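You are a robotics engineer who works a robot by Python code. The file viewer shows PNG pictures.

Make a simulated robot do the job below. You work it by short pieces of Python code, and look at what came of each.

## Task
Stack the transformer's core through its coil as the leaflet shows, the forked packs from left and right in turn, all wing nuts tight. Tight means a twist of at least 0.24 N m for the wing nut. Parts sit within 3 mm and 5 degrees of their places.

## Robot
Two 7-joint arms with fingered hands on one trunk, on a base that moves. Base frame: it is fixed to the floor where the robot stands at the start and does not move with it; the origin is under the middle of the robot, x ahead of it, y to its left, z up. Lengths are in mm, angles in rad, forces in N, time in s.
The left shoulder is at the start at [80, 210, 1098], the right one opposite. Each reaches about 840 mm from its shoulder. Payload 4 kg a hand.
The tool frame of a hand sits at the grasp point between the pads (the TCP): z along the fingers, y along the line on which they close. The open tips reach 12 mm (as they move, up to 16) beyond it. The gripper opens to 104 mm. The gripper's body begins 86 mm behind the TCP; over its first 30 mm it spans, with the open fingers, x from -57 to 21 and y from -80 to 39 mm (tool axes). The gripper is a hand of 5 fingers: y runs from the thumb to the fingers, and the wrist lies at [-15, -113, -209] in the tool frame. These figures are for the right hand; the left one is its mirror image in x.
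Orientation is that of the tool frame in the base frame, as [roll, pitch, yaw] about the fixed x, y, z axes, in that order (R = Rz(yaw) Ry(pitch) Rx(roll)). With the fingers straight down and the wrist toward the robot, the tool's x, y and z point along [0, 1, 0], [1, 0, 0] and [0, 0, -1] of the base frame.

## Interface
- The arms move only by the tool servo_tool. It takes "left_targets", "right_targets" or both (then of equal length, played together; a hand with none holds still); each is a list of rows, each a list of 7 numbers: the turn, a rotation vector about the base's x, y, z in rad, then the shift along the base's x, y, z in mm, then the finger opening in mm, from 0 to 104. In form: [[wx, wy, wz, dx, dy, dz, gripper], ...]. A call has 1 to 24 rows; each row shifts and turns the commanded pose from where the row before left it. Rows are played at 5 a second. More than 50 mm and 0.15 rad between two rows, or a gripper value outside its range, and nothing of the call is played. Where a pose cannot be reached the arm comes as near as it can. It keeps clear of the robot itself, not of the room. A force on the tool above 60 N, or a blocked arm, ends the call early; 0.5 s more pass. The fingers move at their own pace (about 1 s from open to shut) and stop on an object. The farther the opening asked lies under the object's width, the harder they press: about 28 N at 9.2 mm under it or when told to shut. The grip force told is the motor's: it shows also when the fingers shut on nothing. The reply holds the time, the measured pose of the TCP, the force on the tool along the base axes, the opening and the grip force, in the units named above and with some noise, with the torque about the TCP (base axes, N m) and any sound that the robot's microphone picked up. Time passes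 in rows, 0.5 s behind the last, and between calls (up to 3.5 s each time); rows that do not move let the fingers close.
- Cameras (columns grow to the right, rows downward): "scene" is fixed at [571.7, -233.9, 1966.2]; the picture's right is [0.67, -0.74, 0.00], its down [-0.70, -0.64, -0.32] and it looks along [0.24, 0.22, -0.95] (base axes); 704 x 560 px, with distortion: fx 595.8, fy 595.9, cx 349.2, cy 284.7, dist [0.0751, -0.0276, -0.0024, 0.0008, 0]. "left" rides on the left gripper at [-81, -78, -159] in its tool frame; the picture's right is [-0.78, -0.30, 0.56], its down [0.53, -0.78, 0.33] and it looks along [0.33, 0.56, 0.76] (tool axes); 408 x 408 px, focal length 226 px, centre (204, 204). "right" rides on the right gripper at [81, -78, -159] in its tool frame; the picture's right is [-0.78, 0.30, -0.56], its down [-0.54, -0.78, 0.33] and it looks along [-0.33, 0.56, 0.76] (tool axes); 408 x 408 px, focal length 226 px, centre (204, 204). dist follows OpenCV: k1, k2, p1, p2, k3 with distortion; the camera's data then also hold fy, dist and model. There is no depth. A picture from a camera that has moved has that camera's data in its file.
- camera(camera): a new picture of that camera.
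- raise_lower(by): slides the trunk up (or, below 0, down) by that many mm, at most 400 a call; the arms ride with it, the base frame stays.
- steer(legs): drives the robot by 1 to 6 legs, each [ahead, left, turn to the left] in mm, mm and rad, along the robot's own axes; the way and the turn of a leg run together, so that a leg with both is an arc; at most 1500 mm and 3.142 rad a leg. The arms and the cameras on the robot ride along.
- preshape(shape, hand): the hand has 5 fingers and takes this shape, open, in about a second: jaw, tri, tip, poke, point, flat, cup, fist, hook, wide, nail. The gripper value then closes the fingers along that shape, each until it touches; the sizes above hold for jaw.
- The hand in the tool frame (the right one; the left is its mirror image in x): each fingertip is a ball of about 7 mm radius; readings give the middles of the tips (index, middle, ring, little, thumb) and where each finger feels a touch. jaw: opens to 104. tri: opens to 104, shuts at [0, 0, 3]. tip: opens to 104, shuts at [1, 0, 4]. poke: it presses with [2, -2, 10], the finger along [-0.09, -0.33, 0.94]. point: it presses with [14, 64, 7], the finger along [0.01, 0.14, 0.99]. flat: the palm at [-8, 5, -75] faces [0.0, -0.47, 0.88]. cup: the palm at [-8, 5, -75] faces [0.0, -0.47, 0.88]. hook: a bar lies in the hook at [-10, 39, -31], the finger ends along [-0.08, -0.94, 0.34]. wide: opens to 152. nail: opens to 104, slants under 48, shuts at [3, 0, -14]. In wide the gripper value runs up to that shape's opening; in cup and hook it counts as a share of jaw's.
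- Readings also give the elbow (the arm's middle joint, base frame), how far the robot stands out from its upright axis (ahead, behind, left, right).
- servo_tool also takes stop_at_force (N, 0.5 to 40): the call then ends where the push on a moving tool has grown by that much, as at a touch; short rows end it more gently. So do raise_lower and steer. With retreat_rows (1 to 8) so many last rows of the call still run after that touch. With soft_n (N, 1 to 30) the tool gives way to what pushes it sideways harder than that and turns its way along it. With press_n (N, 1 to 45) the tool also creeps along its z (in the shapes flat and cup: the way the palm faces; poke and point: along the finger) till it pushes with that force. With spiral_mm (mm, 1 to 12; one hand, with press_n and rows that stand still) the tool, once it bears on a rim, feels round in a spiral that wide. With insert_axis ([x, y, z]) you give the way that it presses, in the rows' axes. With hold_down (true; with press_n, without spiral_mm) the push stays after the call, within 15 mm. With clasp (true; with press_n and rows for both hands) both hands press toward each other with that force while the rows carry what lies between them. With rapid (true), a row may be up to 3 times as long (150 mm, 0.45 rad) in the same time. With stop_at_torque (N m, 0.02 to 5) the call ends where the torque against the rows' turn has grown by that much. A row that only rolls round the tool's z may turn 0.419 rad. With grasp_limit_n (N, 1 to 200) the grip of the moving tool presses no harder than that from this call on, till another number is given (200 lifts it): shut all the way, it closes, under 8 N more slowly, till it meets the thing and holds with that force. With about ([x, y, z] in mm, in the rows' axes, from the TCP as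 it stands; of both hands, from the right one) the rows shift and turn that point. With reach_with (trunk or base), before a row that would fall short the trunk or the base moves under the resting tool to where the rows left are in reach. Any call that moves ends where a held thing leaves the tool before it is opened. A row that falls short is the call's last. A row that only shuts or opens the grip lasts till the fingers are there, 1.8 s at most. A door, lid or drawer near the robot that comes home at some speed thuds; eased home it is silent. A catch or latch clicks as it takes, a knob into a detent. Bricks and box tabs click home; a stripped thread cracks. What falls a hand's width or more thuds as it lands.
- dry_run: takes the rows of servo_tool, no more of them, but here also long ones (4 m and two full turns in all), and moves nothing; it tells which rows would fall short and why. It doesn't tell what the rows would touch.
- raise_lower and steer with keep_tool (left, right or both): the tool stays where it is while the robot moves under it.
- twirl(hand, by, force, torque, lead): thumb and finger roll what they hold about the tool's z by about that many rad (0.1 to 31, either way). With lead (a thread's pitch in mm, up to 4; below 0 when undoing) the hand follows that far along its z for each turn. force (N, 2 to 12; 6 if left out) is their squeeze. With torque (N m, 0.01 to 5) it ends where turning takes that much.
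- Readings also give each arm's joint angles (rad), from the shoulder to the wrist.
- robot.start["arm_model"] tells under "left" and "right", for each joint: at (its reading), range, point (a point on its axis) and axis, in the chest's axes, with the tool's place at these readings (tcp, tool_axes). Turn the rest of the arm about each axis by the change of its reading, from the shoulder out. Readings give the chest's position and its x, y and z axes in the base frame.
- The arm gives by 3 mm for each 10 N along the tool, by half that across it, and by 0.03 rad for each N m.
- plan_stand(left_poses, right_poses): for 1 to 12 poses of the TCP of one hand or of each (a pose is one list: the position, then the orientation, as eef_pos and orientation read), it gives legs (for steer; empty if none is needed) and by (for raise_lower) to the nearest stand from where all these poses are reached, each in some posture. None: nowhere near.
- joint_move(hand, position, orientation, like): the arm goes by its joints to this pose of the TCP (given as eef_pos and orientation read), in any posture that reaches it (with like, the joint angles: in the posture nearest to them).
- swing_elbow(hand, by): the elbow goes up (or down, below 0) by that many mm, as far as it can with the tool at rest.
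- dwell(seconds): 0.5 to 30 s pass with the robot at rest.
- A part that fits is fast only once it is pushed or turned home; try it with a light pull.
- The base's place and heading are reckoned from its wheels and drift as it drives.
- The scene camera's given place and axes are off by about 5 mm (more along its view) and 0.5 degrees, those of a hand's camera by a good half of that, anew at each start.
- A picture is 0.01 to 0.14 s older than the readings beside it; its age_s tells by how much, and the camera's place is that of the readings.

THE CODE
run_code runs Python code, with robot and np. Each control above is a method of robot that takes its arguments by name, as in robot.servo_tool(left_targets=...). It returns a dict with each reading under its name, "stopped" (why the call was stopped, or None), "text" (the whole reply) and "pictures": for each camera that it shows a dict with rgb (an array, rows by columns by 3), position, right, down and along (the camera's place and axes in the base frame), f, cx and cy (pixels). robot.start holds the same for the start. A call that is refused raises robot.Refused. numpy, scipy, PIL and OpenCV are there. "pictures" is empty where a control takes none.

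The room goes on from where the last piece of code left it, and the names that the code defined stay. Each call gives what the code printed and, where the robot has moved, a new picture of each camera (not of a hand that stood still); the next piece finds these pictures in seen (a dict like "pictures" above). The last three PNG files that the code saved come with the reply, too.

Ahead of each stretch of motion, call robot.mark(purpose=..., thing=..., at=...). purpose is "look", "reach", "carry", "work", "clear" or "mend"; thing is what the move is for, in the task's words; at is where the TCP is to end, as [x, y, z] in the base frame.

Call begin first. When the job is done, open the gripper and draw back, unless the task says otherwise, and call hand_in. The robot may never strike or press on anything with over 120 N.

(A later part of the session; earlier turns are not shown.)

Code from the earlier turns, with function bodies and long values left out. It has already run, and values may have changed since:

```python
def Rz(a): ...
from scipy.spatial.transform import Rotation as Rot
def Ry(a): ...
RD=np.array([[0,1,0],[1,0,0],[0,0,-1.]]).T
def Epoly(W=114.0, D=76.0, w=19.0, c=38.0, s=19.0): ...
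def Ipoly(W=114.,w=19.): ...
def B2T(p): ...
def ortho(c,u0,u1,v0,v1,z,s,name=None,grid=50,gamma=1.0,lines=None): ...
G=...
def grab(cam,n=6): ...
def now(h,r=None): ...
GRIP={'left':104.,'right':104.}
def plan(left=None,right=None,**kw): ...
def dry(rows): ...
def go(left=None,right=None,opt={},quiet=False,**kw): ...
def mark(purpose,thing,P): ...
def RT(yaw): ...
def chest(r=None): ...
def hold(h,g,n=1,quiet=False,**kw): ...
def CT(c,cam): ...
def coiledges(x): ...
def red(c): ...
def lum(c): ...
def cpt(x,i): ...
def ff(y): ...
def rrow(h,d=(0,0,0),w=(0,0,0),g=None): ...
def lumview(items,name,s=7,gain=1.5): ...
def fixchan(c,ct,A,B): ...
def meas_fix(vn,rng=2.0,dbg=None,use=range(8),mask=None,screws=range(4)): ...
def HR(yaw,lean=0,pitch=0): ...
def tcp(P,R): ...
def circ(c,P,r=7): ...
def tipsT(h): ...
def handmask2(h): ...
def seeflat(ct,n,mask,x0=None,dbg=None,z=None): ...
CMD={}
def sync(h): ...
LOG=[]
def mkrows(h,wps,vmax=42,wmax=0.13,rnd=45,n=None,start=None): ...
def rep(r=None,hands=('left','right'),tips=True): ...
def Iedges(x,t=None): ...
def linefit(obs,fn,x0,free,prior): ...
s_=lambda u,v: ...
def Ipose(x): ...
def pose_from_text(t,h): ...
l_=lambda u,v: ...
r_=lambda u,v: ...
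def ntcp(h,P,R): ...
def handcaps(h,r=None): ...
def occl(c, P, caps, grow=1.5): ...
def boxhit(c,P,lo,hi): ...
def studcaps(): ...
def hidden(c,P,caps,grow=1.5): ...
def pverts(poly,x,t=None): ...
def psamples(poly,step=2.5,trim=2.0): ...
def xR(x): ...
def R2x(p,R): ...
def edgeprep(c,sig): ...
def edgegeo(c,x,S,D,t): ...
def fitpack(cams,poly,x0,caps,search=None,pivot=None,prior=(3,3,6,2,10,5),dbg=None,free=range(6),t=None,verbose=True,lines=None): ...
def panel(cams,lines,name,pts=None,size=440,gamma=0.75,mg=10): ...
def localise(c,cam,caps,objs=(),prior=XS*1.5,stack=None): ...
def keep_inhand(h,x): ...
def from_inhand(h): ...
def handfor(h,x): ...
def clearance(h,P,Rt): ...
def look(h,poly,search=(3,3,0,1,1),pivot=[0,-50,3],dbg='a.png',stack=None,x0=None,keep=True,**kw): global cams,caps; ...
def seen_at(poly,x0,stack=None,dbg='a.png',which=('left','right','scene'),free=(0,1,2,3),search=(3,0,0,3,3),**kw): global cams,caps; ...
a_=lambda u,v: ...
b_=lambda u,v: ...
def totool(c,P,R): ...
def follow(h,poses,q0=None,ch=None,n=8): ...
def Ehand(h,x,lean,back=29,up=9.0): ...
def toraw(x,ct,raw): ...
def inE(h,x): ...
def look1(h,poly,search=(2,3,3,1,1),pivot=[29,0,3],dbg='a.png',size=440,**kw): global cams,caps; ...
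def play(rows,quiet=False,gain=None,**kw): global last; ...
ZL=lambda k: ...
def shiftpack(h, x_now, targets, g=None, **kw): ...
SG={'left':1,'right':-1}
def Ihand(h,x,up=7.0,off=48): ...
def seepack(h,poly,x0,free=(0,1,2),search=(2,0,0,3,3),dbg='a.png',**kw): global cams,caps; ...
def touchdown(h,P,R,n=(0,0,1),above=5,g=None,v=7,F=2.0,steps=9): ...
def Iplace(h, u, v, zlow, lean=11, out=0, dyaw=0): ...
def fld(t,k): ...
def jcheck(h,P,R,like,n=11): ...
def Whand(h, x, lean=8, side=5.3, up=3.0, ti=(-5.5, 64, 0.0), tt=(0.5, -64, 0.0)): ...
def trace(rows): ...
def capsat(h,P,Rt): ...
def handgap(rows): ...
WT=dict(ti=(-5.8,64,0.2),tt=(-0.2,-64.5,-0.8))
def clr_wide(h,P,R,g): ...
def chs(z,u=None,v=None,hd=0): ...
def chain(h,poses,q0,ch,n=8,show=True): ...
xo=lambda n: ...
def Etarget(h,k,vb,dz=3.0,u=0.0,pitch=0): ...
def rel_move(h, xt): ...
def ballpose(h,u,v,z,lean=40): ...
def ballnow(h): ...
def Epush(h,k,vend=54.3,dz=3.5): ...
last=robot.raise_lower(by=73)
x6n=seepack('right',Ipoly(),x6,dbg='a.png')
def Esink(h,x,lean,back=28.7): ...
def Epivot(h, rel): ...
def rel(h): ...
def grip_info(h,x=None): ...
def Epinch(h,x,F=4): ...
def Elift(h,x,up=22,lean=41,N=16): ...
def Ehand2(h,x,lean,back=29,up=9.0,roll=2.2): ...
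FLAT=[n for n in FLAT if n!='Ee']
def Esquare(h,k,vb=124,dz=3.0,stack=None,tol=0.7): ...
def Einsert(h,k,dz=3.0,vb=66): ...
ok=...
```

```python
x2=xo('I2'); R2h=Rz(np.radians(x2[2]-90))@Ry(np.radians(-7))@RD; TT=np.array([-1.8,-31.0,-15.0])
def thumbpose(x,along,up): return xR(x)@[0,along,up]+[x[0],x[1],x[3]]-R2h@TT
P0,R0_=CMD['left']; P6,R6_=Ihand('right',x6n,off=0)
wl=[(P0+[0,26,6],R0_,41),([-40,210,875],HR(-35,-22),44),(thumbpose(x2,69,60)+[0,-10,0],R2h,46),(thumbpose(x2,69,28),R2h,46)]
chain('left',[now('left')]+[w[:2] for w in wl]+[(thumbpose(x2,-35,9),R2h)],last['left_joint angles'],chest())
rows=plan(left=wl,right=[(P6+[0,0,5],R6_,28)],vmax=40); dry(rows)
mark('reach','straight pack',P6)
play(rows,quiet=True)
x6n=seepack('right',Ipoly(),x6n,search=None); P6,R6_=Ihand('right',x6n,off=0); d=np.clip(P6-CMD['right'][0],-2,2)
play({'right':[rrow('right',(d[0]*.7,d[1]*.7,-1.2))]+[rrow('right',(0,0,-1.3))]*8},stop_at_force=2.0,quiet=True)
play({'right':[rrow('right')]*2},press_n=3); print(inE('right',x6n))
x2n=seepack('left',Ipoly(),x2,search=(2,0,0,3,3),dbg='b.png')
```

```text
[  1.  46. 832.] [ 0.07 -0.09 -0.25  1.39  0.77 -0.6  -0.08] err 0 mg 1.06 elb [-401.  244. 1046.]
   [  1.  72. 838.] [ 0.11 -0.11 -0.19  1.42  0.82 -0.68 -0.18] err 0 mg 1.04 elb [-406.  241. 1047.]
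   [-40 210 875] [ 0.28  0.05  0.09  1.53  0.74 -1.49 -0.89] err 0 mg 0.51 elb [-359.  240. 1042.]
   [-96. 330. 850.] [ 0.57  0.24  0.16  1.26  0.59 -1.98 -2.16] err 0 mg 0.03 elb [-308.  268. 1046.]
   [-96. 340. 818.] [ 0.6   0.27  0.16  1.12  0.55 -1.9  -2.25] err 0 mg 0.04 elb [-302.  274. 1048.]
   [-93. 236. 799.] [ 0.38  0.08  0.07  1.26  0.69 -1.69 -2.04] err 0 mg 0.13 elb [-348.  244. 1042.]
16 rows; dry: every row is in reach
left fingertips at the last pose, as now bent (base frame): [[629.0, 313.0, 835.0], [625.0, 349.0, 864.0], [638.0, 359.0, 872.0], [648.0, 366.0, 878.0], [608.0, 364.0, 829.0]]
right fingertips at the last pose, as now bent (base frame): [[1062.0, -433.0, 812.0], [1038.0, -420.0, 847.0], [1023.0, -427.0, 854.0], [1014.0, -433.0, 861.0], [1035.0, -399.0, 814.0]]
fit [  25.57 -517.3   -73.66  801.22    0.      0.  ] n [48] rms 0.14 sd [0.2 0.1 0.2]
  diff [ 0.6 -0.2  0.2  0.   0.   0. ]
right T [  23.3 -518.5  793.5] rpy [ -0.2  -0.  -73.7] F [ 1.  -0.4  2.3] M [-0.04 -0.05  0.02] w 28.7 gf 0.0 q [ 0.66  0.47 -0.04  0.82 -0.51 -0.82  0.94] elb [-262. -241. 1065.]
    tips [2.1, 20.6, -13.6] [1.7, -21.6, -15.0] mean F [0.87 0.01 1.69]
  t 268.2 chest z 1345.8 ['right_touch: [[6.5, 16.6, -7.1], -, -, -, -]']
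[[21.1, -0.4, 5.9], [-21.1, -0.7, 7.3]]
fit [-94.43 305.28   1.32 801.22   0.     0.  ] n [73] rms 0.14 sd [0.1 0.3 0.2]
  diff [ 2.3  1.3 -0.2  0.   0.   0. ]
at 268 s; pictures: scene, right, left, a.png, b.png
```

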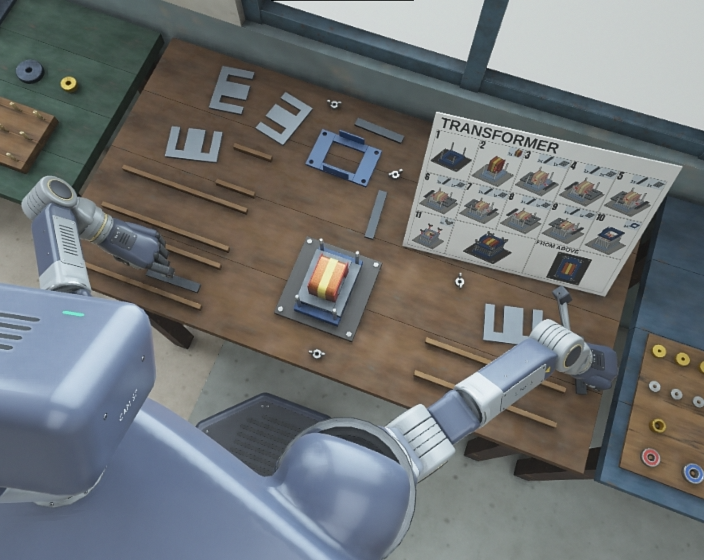

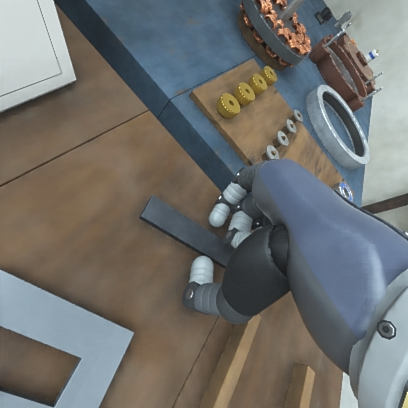

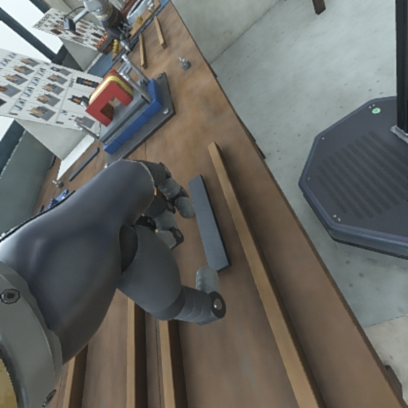

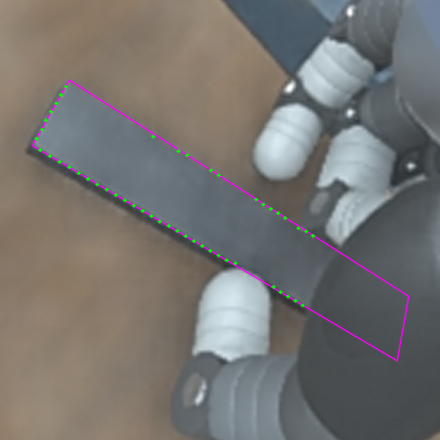

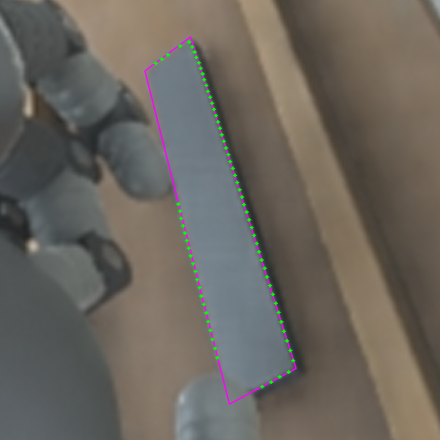

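```python
hold('right',0,n=1,press_n=3,grasp_limit_n=6,quiet=True); keep_inhand('right',x6n)
xt=np.array([-67,-380,-82,816.5,0,0]); Pt,Rt_=handfor('right',xt); P0,R0_=CMD['right']
mark('carry','straight pack',Pt)
go(right=[(P0+[0,0,30],R0_,0),(Pt+[12,-25,16],Rt_,0),(Pt+[0,0,7],Rt_,0)],vmax=20,rnd=14,opt=dict(grasp_limit_n=12))
FLAT=[n for n in FLAT if n!='I6']
x=look1('right',Ipoly(),search=(3,3,3,1,1),pivot=[0,0,3])
cs=CT(grab('scene',4),'scene'); ortho(cs,-170,60,-520,-200,816,3,'b.png',grid=20)
```

```text
track err right [-0.2 -1.9 -1. ] [ 0.09 -0.16  0.03]
right T [ -69.5 -382.3  812.8] rpy [ -0.1   0.  -82. ] F [ 0.2 -0.1 -1.6] M [ 0.02  0.02 -0.01] w 12.4 gf 12.2 q [ 0.48 -0.02 -0.1   1.45 -0.61 -1.15  1.22] elb [-379. -158. 1041.]
    tips [4.2, 13.4, -12.9] [2.9, -15.8, -13.8] mean F 
  t 272.9 chest z 1345.7 ['right_touch: [[0.5, 7.6, -7.8], -, -, -, [0.7, -10.9, -9.3]]']
fit [ -67.5  -380.35  -80.86  822.21   -2.36    2.99] n [41] rms 0.15 sd [2.6 1.2 2.1 1.8 4.1 2.3]
  was [ -67.2 -381.9  -82.   822.5    0.2    0.1]
at 273 s; pictures: scene, right, a.png, b.png
```

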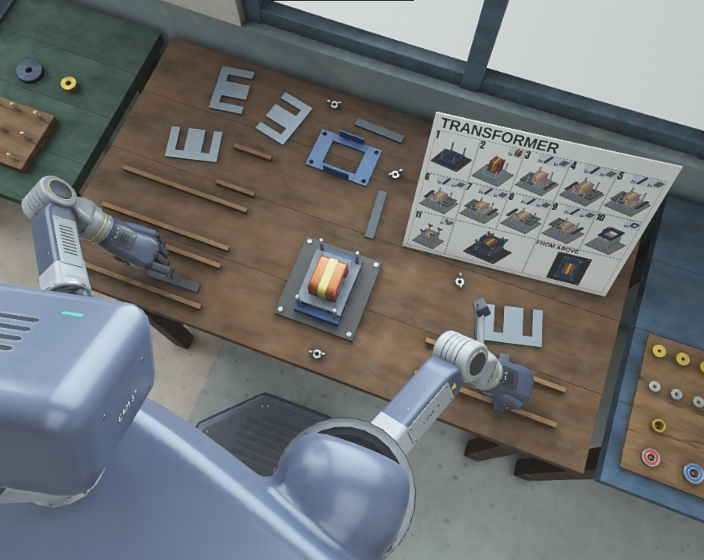

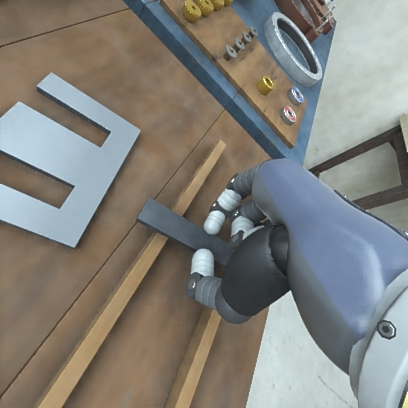

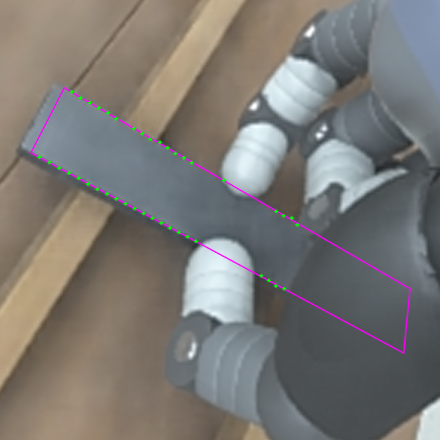

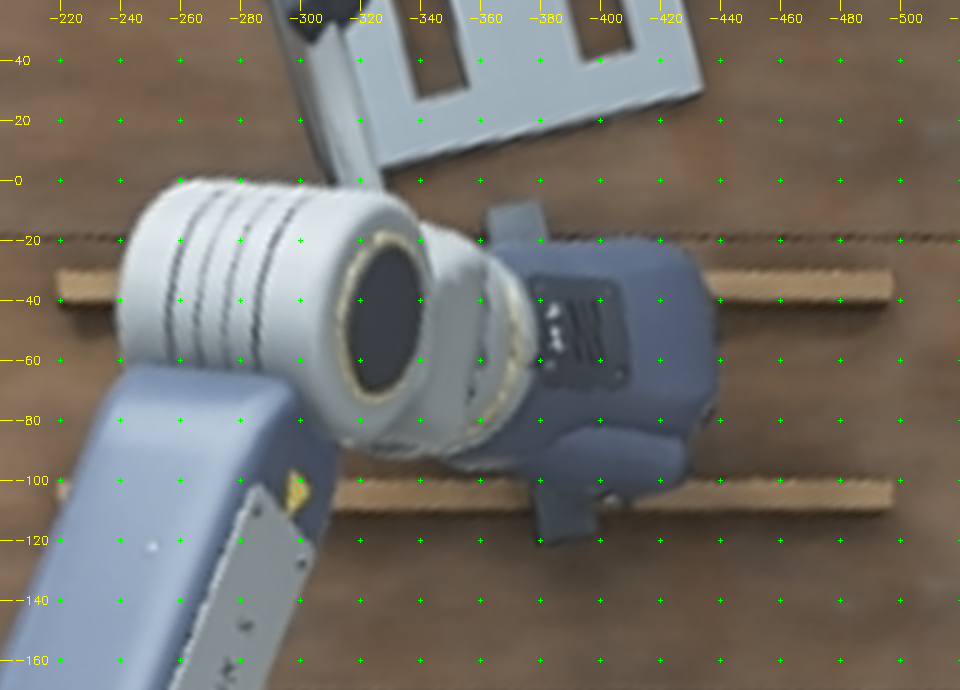

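```python
play({'right':[rrow('right',(-0.7,0,-1.4))]*3+[rrow('right',(0,0,-1.3))]*6},stop_at_force=1.8,quiet=True); print(last['stopped'],from_inhand('right').round(1))
if last['stopped']:
    xr=from_inhand('right'); xr[4:]=0
    hold('right',28,quiet=True)
    xr=seepack('right',Ipoly(),xr+[2,0,0,0,0,0],search=(2,0,0,4,2),free=(0,1,2,3))
    Pw,Rw=Whand('right',xr,up=2.7,**WT); print(Pw,np.degrees(Rot.from_matrix(Rw@RD.T).as_euler('xyz')))
    mark('reach','straight pack',Pw); P0,R0_=CMD['right']
    go(right=[(P0+[0,0,24],R0_,30),(Pw+[0,0,28],Rw,60)],vmax=25,wmax=0.14,rnd=10,quiet=True)
    last=robot.preshape(shape='wide',hand='right'); GRIP['right']=152
    xr2=seepack('right',Ipoly(),xr,search=(2,0,0,3,3),free=(0,1,2,3)); print(last['right_fingertips'])
```

```text
stopped in row 6 (right hand): the force on the tool changed by as much as was asked; the commanded pose now lies on the row's line, as far along as the tool got [ -71.3 -380.   -80.9  818.8   -2.4    3. ]
fit [ -69.61 -381.74  -82.68  813.54    0.      0.  ] n [63] rms 0.29 sd [0.2 0.7 0.2 1.4]
  diff [-0.4 -1.7 -1.8 -5.3  0.   0. ]
[ -68.44503713 -389.89671856  815.52827124] [ 8.00207696 -0.09394387  4.78572487]
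fit [ -69.1  -378.47  -82.82  813.12    0.      0.  ] n [93] rms 0.18 sd [0.2 0.2 0.1 0.7]
  diff [ 0.5  3.3 -0.1 -0.4  0.   0. ]
[[5.6, 81.5, -14.1], [-12.0, 77.1, -10.3], [-28.7, 77.0, -13.1], [-46.7, 70.9, -30.0], [0.8, -82.0, -12.5]]
at 281 s; pictures: scene, right, a.png
```

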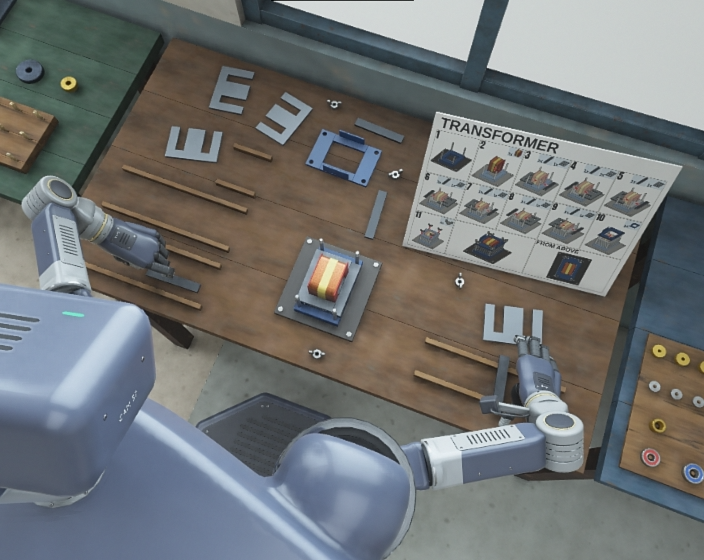

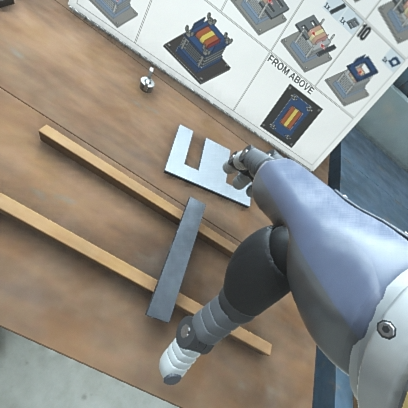

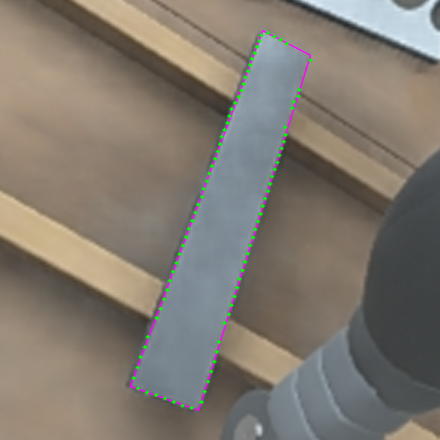

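```python
xg=seepack('right',Epoly(),xo('Eg'),search=(2,0,0,3,3),free=(0,1,2,3),dbg='b.png')
x_=seen_at(Ipoly(),xr2,which=('right','scene'),search=None,free=range(6),stack=18)
print(now('right')[0], LOG[-3][2].split('\n')[1:3], [B2T(eval(fld(l[2],'right_eef_pos'))).round(1) for l in LOG[-4:]])
```

```text
fit [  18.66 -380.16   13.3   800.54    0.      0.  ] n [145] rms 0.18 sd [0.6 0.2 0.2 0.6]
  diff [-0.4  1.1  0.  -0.7  0.   0. ]
 loc right [ 0.29 -0.56  0.27 -0.09 -0.07 -0.07] [138] 0 cost 1.7
fit [ -68.61 -379.37  -82.89  813.46    0.07    0.79] n [93, 55] rms 0.2 sd [0.4 0.5 0.4 1.3 1.3 1.9]
[ -67.14135657 -390.2266151   842.2       ] ['left_eef_pos: [619.6, 337.7, 819.9]', 'left_orientation: [3.021, -0.002, 0.407]'] [array([ -69.5, -382.3,  812.8]), array([ -73.2, -382. ,  809.4]), array([ -73.3, -382.2,  809.2]), array([ -67.3, -390.4,  842.2])]
at 281 s; pictures: b.png, a.png
```

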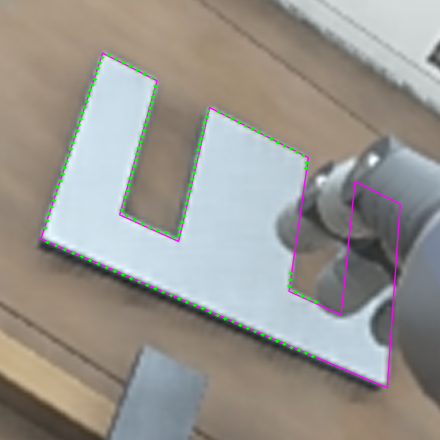

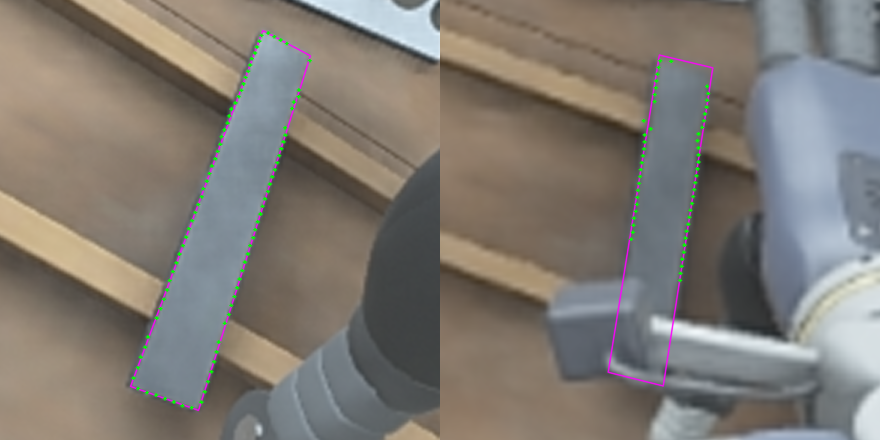

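```python
xr2[3]=813.2
def Wgrip(h,x,lean=5,up=2.9):
    Pw,Rw=Whand(h,x,lean=lean,up=up,**WT)
    go(**{h:[(Pw+[0,0,9],Rw,123),(Pw,Rw,121)]},vmax=9,rnd=4,quiet=True,opt=dict(stop_at_force=4,grasp_limit_n=30))
    print(last['stopped'],inE(h,x))
    if last['stopped']: return False
    hold(h,106,n=2,grasp_limit_n=11,quiet=True); grip_info(h,x)
    x=x.copy(); t=np.array(inE(h,x)); a=xR(x)[:,1]; x[:2]+=(a*(t[:,1].mean()+1.5*np.sign(t[0,1])))[:2]; keep_inhand(h,x); return True
if Wgrip('right',xr2):
    mark('carry','straight pack',[0,-52,845]); P0,R0_=CMD['right']
    go(right=[(P0+[0,0,14],R0_,106)],vmax=7)
    x=look1('right',Ipoly(),search=(1,1.5,6,2,1),pivot=[5,0,3]); grip_info('right')
```

```text
None [[5.3, 70.0, 5.2], [5.0, -66.6, 6.5]]
tips [[4.9, 64.3, -0.2], [5.0, -61.5, 1.0]] touch [[5.5, 58.1, 6.0], None, None, None, [5.3, -54.9, 5.5]]
  track err right [ 2.1  1.  -0.5] [ 0.06 -0.22 -0.03]
right T [ -65.3 -385.5  828.1] rpy [ 5.2 -0.1  4.5] F [-0.2 -0.6 -0.5] M [-0.03  0.01  0.03] w 111.9 gf 11.3 q [ 0.69  0.11  0.32  1.37  0.6  -1.27 -1.18] elb [-343. -175. 1041.]
    tips [6.3, 63.6, 0.8] [0.2, -61.7, -0.3] mean F 
  t 284.9 chest z 1345.5 ['right_touch: [[6.7, 57.6, -4.0], -, -, -, [0.1, -55.0, -3.3]]']
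fit [ -63.69 -378.38  -82.41  828.57    0.78    0.7 ] n [96] rms 0.23 sd [0.6 0.6 0.5 1.4 1.2 1.7]
  was [ -63.8 -377.   -82.8  827.7    0.5   -0. ]
tips [[4.0, 61.3, -1.3], [3.3, -64.1, 0.6]] touch [[3.6, 55.4, 3.6], None, None, None, [4.0, -57.4, 3.5]]
at 285 s; pictures: scene, right, a.png
```

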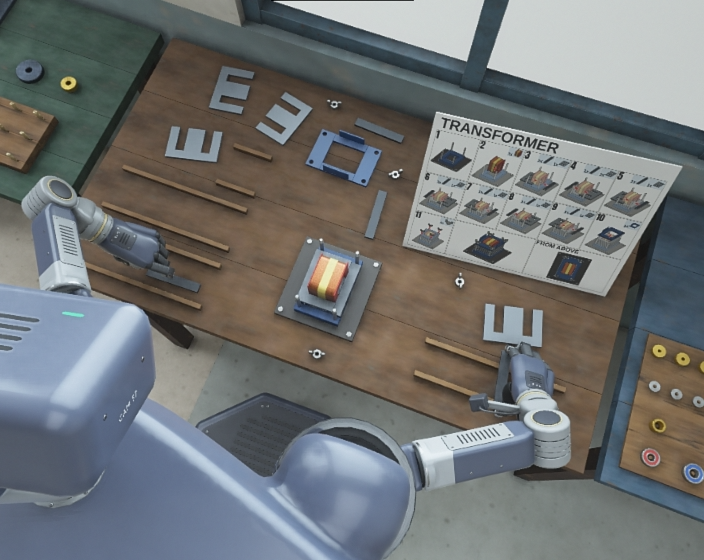

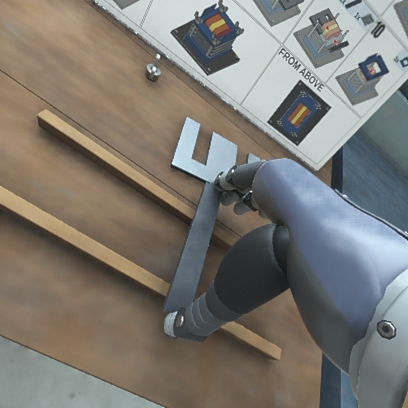

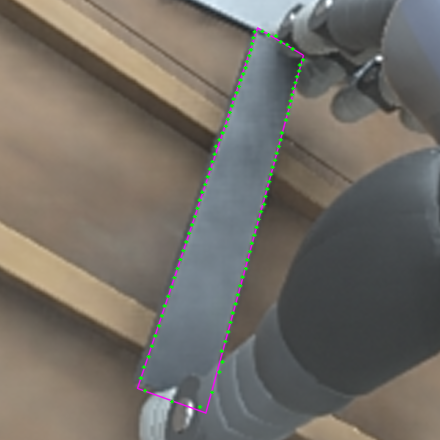

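```python
def Itarget(h,k,v,dz=3.0,u=0.0):
    y=from_inhand(h)[2]; return np.array([u,SG[h]*v,90. if np.sin(np.radians(y))>0 else -90.,ZL(k)+dz,0,0])
Pa,Ra=handfor('right',Itarget('right',3,56,3.5)); P0,R0_=CMD['right']
go(right=[(P0+[8,40,16],R0_,106),(Pa+[-3,-50,2],Ra,106),(Pa,Ra,106)],vmax=30,rnd=30)
x=look('right',Ipoly(),search=(1,1.5,3,2,1),pivot=[5,0,3],stack=18); grip_info('right'); print(tipsT('right')[[0,4]].round(1))
```

```text
track err right [-1.2 -1.4  0.4] [-0.08 -0.44  0.1 ]
right T [ -3.7 -64.2 842.7] rpy [ 4.4  0.1 -3. ] F [ 0.2 -1.1 -1.9] M [ 0.02  0.01 -0.03] w 112.9 gf 10.7 q [ 0.2  -0.12 -0.46  1.62 -0.23 -0.88  0.42] elb [-408. -166. 1046.]
    tips [6.5, 62.6, 0.6] [1.6, -62.8, -0.3] mean F 
  t 288.7 chest z 1344.6 ['right_touch: [[6.0, 56.6, -3.4], -, -, -, [1.1, -58.3, -3.4]]']
 loc left [-2.45 -0.56  0.23 -0.14  0.05  0.  ] [42, 70, 23, 39] 2 cost 48.4
 loc right [-0.62 -0.35  0.18 -0.05 -0.01 -0.12] [79, 104] 1 cost 5.1
fit [ -0.16 -56.94 -90.56 841.35   0.19   0.04] n [6, 73] rms 0.23 sd [2.7 0.8 0.8 1.5 2.  1.8]
  was [ -1.2 -57.4 -89.9 843.1   0.4  -0.1]
tips [[3.5, 59.4, 0.9], [3.1, -66.1, 2.2]] touch [[4.0, 53.4, 4.9], None, None, None, [4.0, -61.6, 5.2]]
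[[ 59.2 -61.  842.4]
 [-66.3 -59.4 843.3]]
at 289 s; pictures: scene, right, a.png
```

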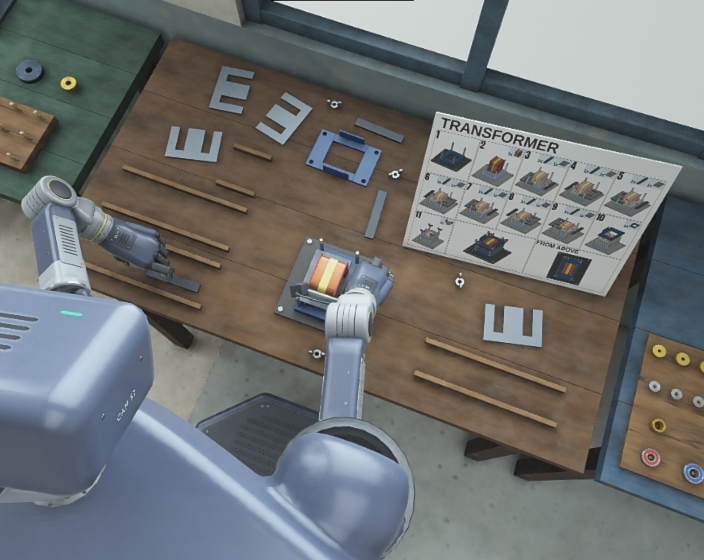

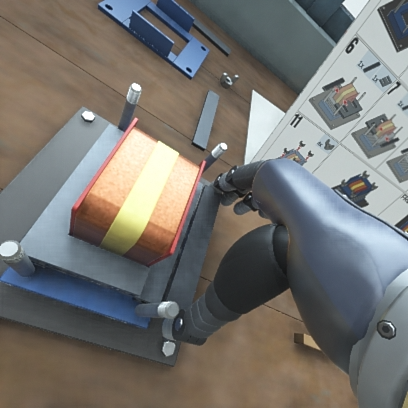

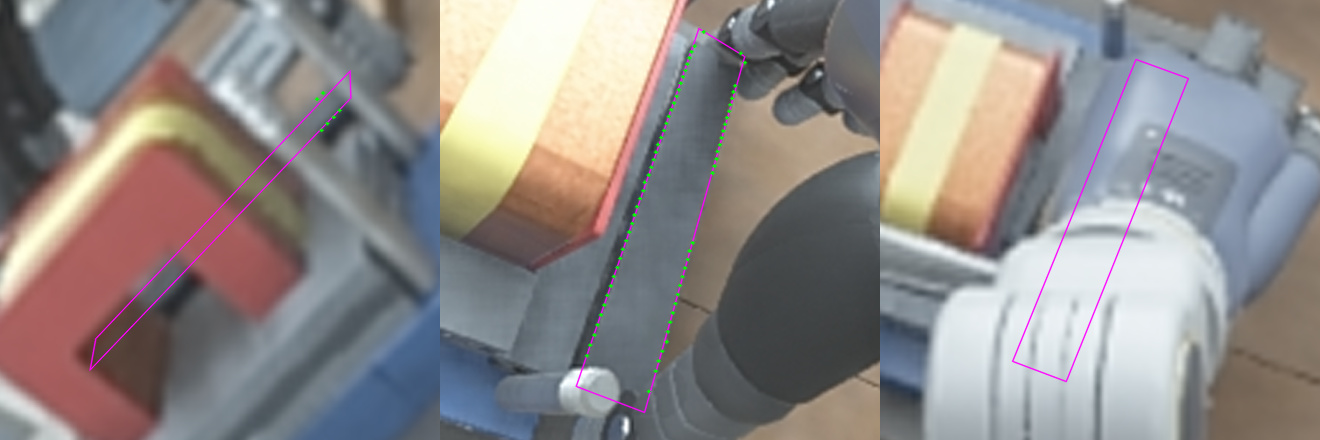

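```python
def Islide(h,k,vball=47.8):
    s=SG[h]; tp=tipsT(h)[[0,4]]; du=-(tp[:,0].mean()+1.4); dyaw=-np.degrees(np.arctan2(tp[0,1]-tp[1,1],tp[0,0]-tp[1,0]))*0.6
    dv=abs(tp[:,1].mean())-vball; P0,R0=CMD[h]; R1=Rz(np.radians(dyaw))@R0; off=(CMD[h][0]-now(h)[0])
    print('du',round(du,1),'dyaw',round(dyaw,1),'dv',round(dv,1),'off',off.round(1))
    go(**{h:[(P0+[du-0.5*off[0],-s*2.5,0],R1,106),(P0+[du-0.5*off[0],-s*dv,0],R1,106)]},vmax=2.6,rnd=2,opt=dict(stop_at_force=2.8))
    print(tipsT(h)[[0,4]].round(1))
Islide('right',3)
x=look('right',Ipoly(),search=None,free=(0,1,2),stack=18,keep=False)
```

```text
du 2.2 dyaw 0.4 dv 12.4 off [ 1.   1.2 -0.4]
  track err right [-0.6 -1.7 -0.1] [-0.06 -0.32  0.1 ]
right T [ -1.6 -52.4 842.2] rpy [ 4.4  0.2 -2.5] F [ 0.3 -2.2  0. ] M [ 0.04  0.   -0.05] w 111.5 gf 10.7 q [ 0.18 -0.09 -0.49  1.6  -0.25 -0.89  0.47] elb [-403. -173. 1044.]
    tips [6.5, 62.6, 0.6] [0.0, -63.0, -0.1] mean F 
  t 290.3 chest z 1344.6 ['right_touch: [[6.4, 56.5, -2.8], -, -, -, [0.1, -56.3, -4.7]]']
[[ 61.2 -48.6 841.9]
 [-64.6 -49.6 842.5]]
 loc left [-2.31 -0.43  0.06 -0.16  0.08  0.  ] [27, 70, 34, 39] 2 cost 48.7
 loc right [-0.84 -0.45 -0.12 -0.06  0.02 -0.14] [82, 104] 1 cost 5.6
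fit [  2.09 -45.94 -89.61 840.84   0.13   0.05] n [10, 50] rms 0.27 sd [0.5 0.1 0.2]
  was [  1.8 -45.  -90.1 840.8   0.1   0. ]
at 290 s; pictures: scene, right, a.png
```

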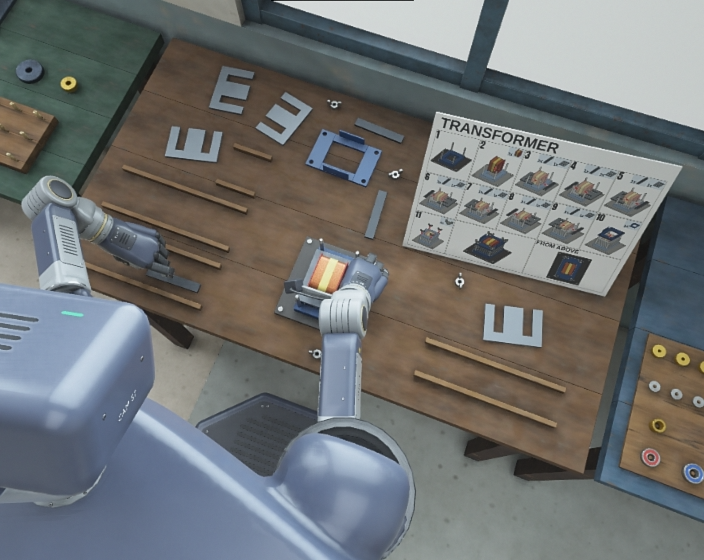

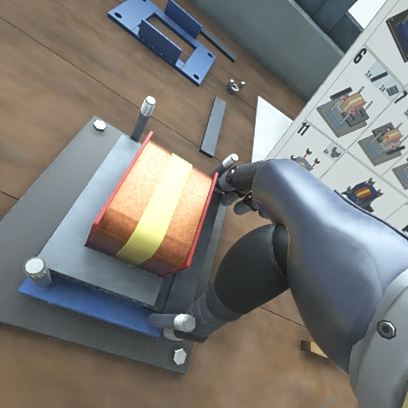

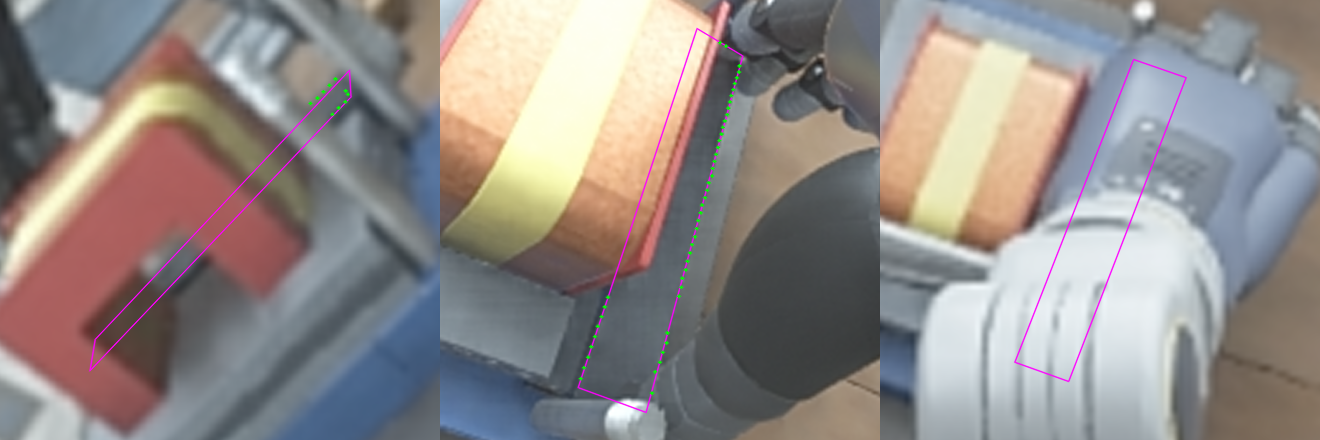

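```python
play({'right':[rrow('right',(0,0.35,-0.9))]*4},stop_at_force=2.2)
print(tipsT('right')[[0,4]].round(1))
def Irelease(h,k):
    s=SG[h]; mark('work','straight pack',[0,s*57,ZL(k)+7]); hold(h,121,quiet=True)
    b=ballnow(h); dz=(ZL(k)+5.0)-(b[2]-6.0)
    play({h:[rrow(h,(0,s*7,dz/3),g=121),rrow(h,(0,s*7,dz/3),g=121),rrow(h,(0,s*2,dz/3),g=84),rrow(h,g=84)]},grasp_limit_n=30,quiet=True)
    print(tipsT(h)[[0,4]].round(1))
Irelease('right',3)
xi3=seen_at(Ipoly(),[0,-45.5,-90,ZL(3),0,0],stack=18,free=(0,1,2),search=(1,0,0,2,3),which=('right','scene'))
```

```text
right T [ -1.  -51.4 839.4] rpy [ 4.4  0.2 -2.5] F [ 0.3 -1.5 -0.2] M [ 0.05 -0.03 -0.03] w 111.5 gf 10.9 q [ 0.18 -0.1  -0.49  1.59 -0.25 -0.89  0.47] elb [-403. -173. 1044.]
    tips [6.5, 62.6, 0.6] [-0.9, -62.7, -0.1] mean F 
  t 291.8 chest z 1344.6 ['right_touch: [[5.7, 56.6, -3.7], -, -, -, [-0.6, -57.5, -3.7]]', "stopped in row 4 (right hand): the force on the tool changed by as much as was asked; the commanded pose now lies on the row's line, as far along as the tool got"]
[[ 61.9 -47.7 839.1]
 [-63.6 -49.6 839.7]]
[[ 47.6 -63.3 844.7]
 [-50.4 -65.  845. ]]
 loc right [-0.77  0.03  0.09  0.01  0.02 -0.12] [85, 103] 1 cost 6.9
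fit [  3.28 -45.72 -89.25 839.13   0.     0.  ] n [50] rms 0.22 sd [0.5 0.1 0.2]
at 294 s; pictures: scene, right, a.png
```

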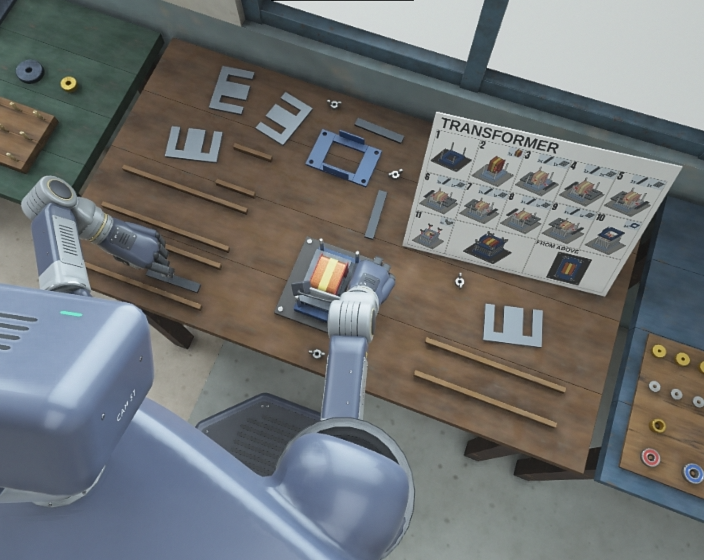

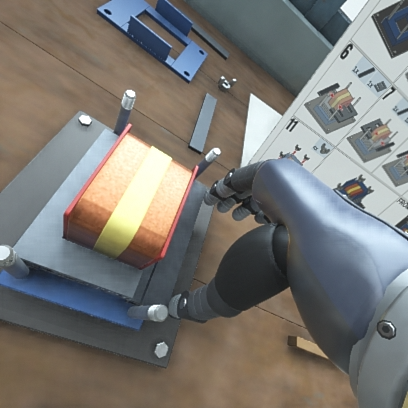

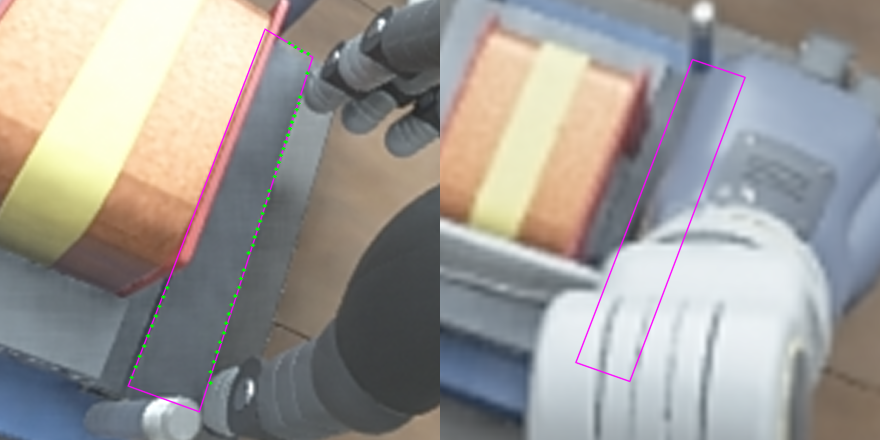

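```python
def Ipush(h,k,vend=53.8):
    s=SG[h]; b=ballnow(h); off=CMD[h][0]-now(h)[0]; dv=abs(b[1])+s*off[1]*0.5-vend; n=int(np.ceil(dv/1.8)); dz=np.clip(ZL(k)+4.3-b[2],-2,2)
    tp=tipsT(h)[[0,4]]; dy=-np.degrees(np.arctan2(tp[0,1]-tp[1,1],tp[0,0]-tp[1,0]))*0.7
    play({h:[rrow(h,(0,-s*dv/n,dz),(0,0,dy))]+[rrow(h,(0,-s*dv/n,0))]*(n-1)},stop_at_force=3.5)
    print(tipsT(h)[[0,4]].round(1))
Ipush('right',3)
xi3=seen_at(Ipoly(),[0,-38.5,-90,ZL(3),0,0],stack=18,free=(0,1,2),search=(1,0,0,2,3),which=('right','scene'))
```

```text
right T [ -1.1 -65.8 847.9] rpy [ 4.2  0.3 -3.1] F [ 0.6  0.9 -0.7] M [-0.01 -0.01 -0.01] w 84.2 gf 0.1 q [ 0.2  -0.11 -0.46  1.63 -0.22 -0.9   0.41] elb [-407. -169. 1046.]
    tips [5.5, 49.8, 4.0] [0.4, -49.6, 3.1] mean F 
  t 295.0 chest z 1344.6 ['stopped in row 2 (right hand): the held thing left the tool; the commanded pose is now the measured one']
[[ 49.  -62.8 844.1]
 [-50.6 -62.5 845.1]]
 loc right [-0.82 -0.8   0.02 -0.11  0.02 -0.13] [82, 104] 1 cost 7.7
fit [  2.83 -41.17 -86.13 839.13   0.     0.  ] n [1, 17] rms 0.27 sd [0.7 1.  1.5]
at 295 s; pictures: scene, a.png
```

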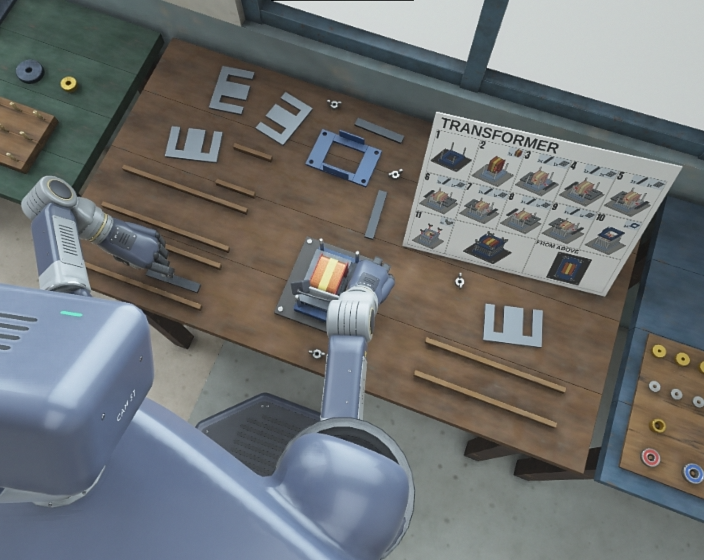

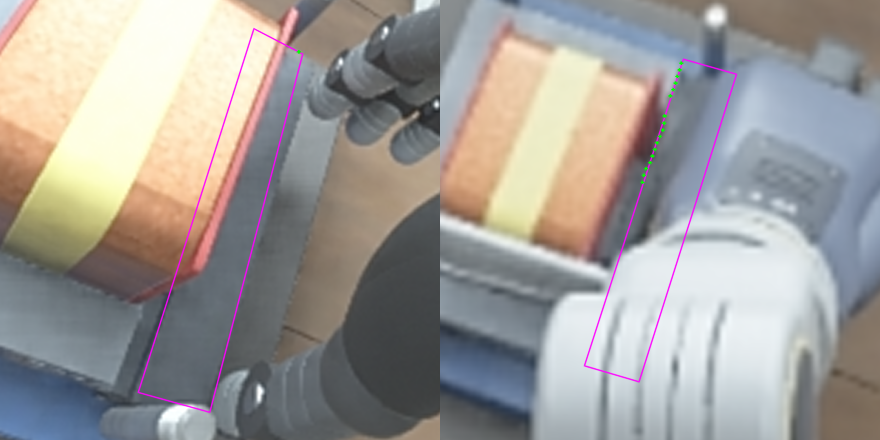

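```python
Ipush('right',3)
xi3=seen_at(Ipoly(),[0,-38.5,-90,ZL(3),0,0],stack=18,free=(0,1,2),search=(1,0,0,2,3),which=('right','scene'))
```

```text
track err right [ 1.6 -0.2  0.8] [ 0.    0.   -0.11]
right T [  0.5 -57.2 847.6] rpy [ 4.2  0.3 -3.1] F [ 0.5 -0.9  1. ] M [-0.01  0.01  0.02] w 85.3 gf 0.1 q [ 0.18 -0.1  -0.48  1.61 -0.24 -0.91  0.45] elb [-402. -170. 1045.]
    tips [5.5, 49.8, 4.0] [-1.0, -50.7, 2.6] mean F 
  t 296.3 chest z 1344.6 ['right_touch: [[11.8, 47.4, 4.7], -, -, -, [5.9, -50.8, 3.7]]']
[[ 50.6 -54.1 843.8]
 [-50.2 -55.2 845.2]]
 loc right [-1.16 -0.17  0.06 -0.01 -0.03 -0.09] [84, 103] 1 cost 7.4
fit [  1.7  -34.01 -89.94 839.13   0.     0.  ] n [36, 0] rms 0.18 sd [0.6 0.1 0.3]
at 296 s; pictures: scene, right, a.png
```

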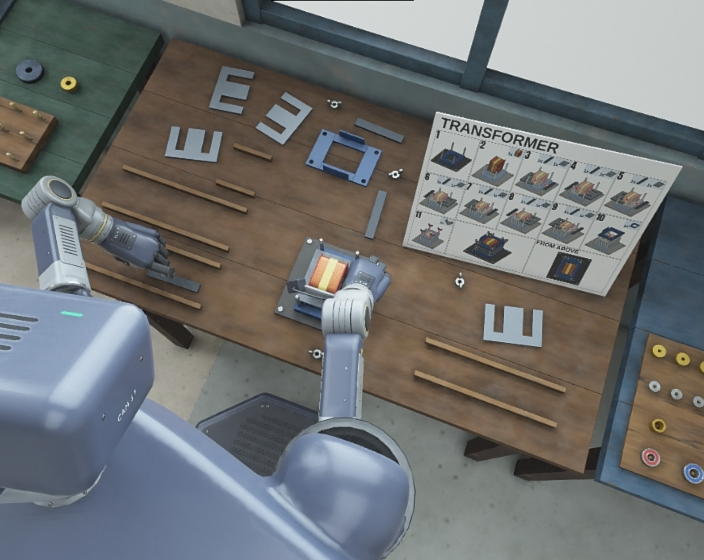

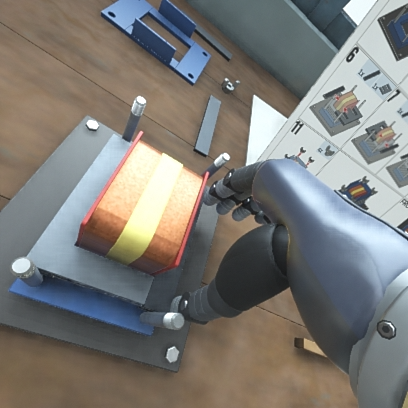

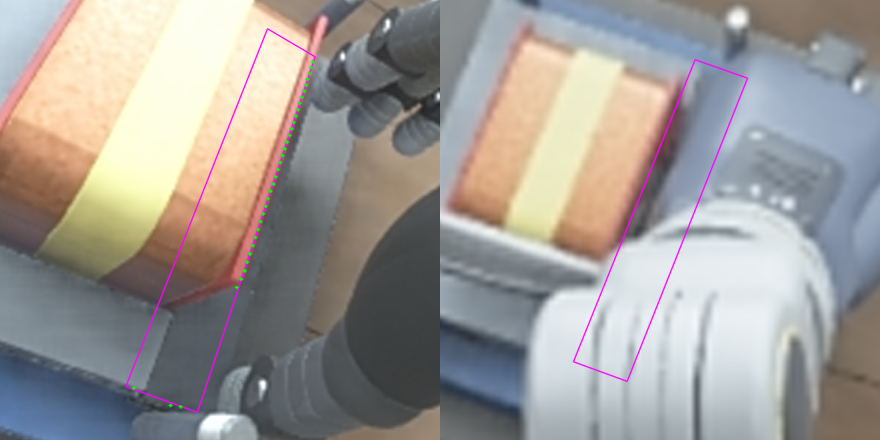

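```python
P0,R0_=CMD['right']; Pg_,Rg_=Ehand2('right',xg,35,back=29.5,up=45,roll=1.3)
wr=[(P0+[0,-30,6],R0_,84),([15,-220,885],HR(-25,15),84),(Pg_,Rg_,84)]
x2n[3]=G['zt']; wl=[(thumbpose(x2n,68,14),R2h,46)]
mark('reach','forked pack',Pg_-[0,0,36])
rows=plan(left=wl,right=wr,vmax=42); dry(rows); play(rows,quiet=True)
last=robot.preshape(shape='nail',hand='right'); GRIP['right']=104
xi3=seen_at(Ipoly(),[0,-38.5,-90,ZL(3),0,0],stack=18,free=(0,1,2),search=(1,0,0,2,2),which=('scene',),dbg='b.png')
xe3=seen_at(Epoly(),[0,47.5,-90,ZL(3),0,0],stack=18,free=(0,1,2),search=(1,0,0,2,2),which=('scene',),dbg='c.png')
x2n=seepack('left',Ipoly(),x2n,search=None,free=(0,1,2)); print(inE('left',x2n))
```

```text
14 rows; dry: every row is in reach
left fingertips at the last pose, as now bent (base frame): [[632.0, 311.0, 821.0], [626.0, 350.0, 850.0], [639.0, 360.0, 859.0], [650.0, 366.0, 865.0], [608.0, 367.0, 815.0]]
right fingertips at the last pose, as now bent (base frame): [[1055.0, -307.0, 832.0], [1044.0, -315.0, 822.0], [1032.0, -325.0, 816.0], [1014.0, -337.0, 819.0], [993.0, -230.0, 830.0]]
fit [ -0.39 -38.37 -89.89 839.13   0.     0.  ] n [87] rms 0.29 sd [0.6 0.2 0.4]
fit [ -0.09  47.29 -89.27 839.13   0.     0.  ] n [127] rms 0.15 sd [0.3 0.2 0.3]
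fit [-94.86 305.92   1.28 801.22   0.     0.  ] n [69] rms 0.17 sd [0.1 0.3 0.2]
  diff [-0.4  0.6 -0.   0.   0.   0. ]
[[1.4, 8.3, 19.3], [1.0, 68.8, 15.2]]
at 302 s; pictures: scene, right, left, b.png, c.png, a.png
```

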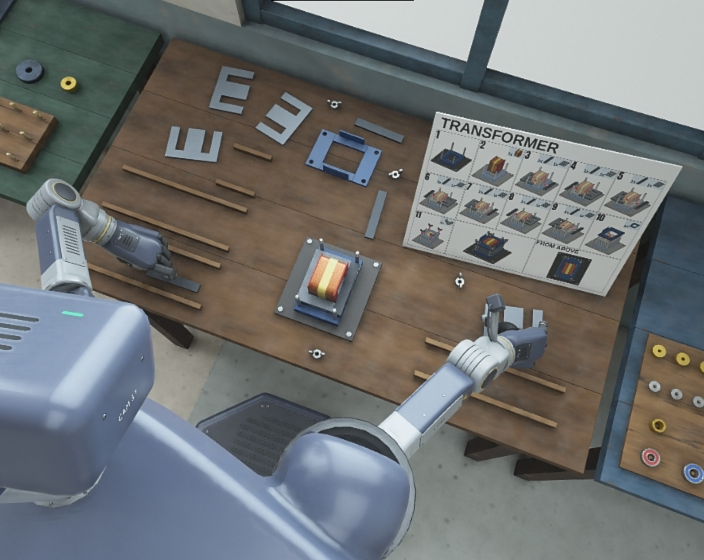

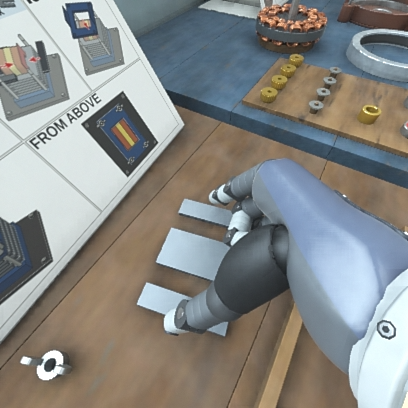

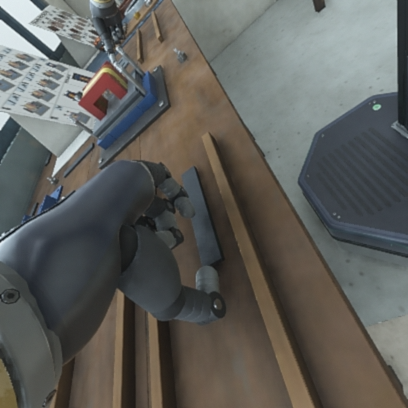

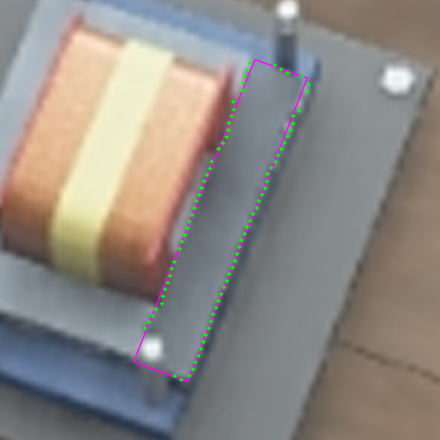

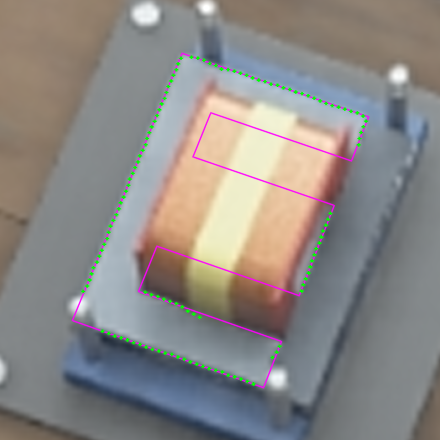

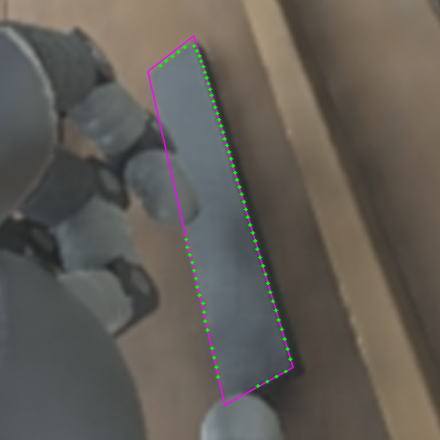

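```python
R2h=Rz(np.radians(x2n[2]-90))@Ry(np.radians(-8.5))@RD; TT=np.array(last['left_fingertips'][4])
A_=thumbpose(x2n,66,10.0); B_=thumbpose(x2n,62-102,10.0)
mark('work','straight pack',B_)
go(left=[(A_,R2h,46)],vmax=4,opt=dict(stop_at_force=2.5),quiet=True); print(last['stopped'],inE('left',x2n),last.get('left_touch'))
if last['stopped']: B_=B_+[0,0,CMD['left'][0][2]-A_[2]+1.5]
go(left=[(B_,R2h,46)],vmax=12)
x2m=seepack('left',Ipoly(),x2n+np.r_[xR(x2n)[:2,1]*-102,0,0,0,0],search=(8,0,0,8,4),free=(0,1,2))
```

```text
None [[-0.2, 3.8, 16.1], [-0.3, 64.2, 10.4]] None
  track err left [ 1.   0.  -1.7] [0.1  0.   0.15]
left T [-91.3 233.2 799.2] rpy [ -0.   -8.4 -88.6] F [-0.3  1.2  0.4] M [-0.04 -0.01  0.01] w 45.4 gf 0.2 q [ 0.38  0.09  0.05  1.23  0.71 -1.68 -2.03] elb [-351.  253. 1040.]
    tips [-0.9, 29.7, -11.8] [-0.9, -30.9, -15.0] mean F 
  t 306.1 chest z 1345.1 ['left_touch: [-, -, -, -, [-1.8, -24.5, -9.4]]']
fit [-91.84 204.5    0.51 801.22   0.     0.  ] n [58] rms 0.13 sd [0.1 0.7 0.2]
  diff [ 0.7  0.6 -0.8  0.   0.   0. ]
at 306 s; pictures: scene, left, a.png
```

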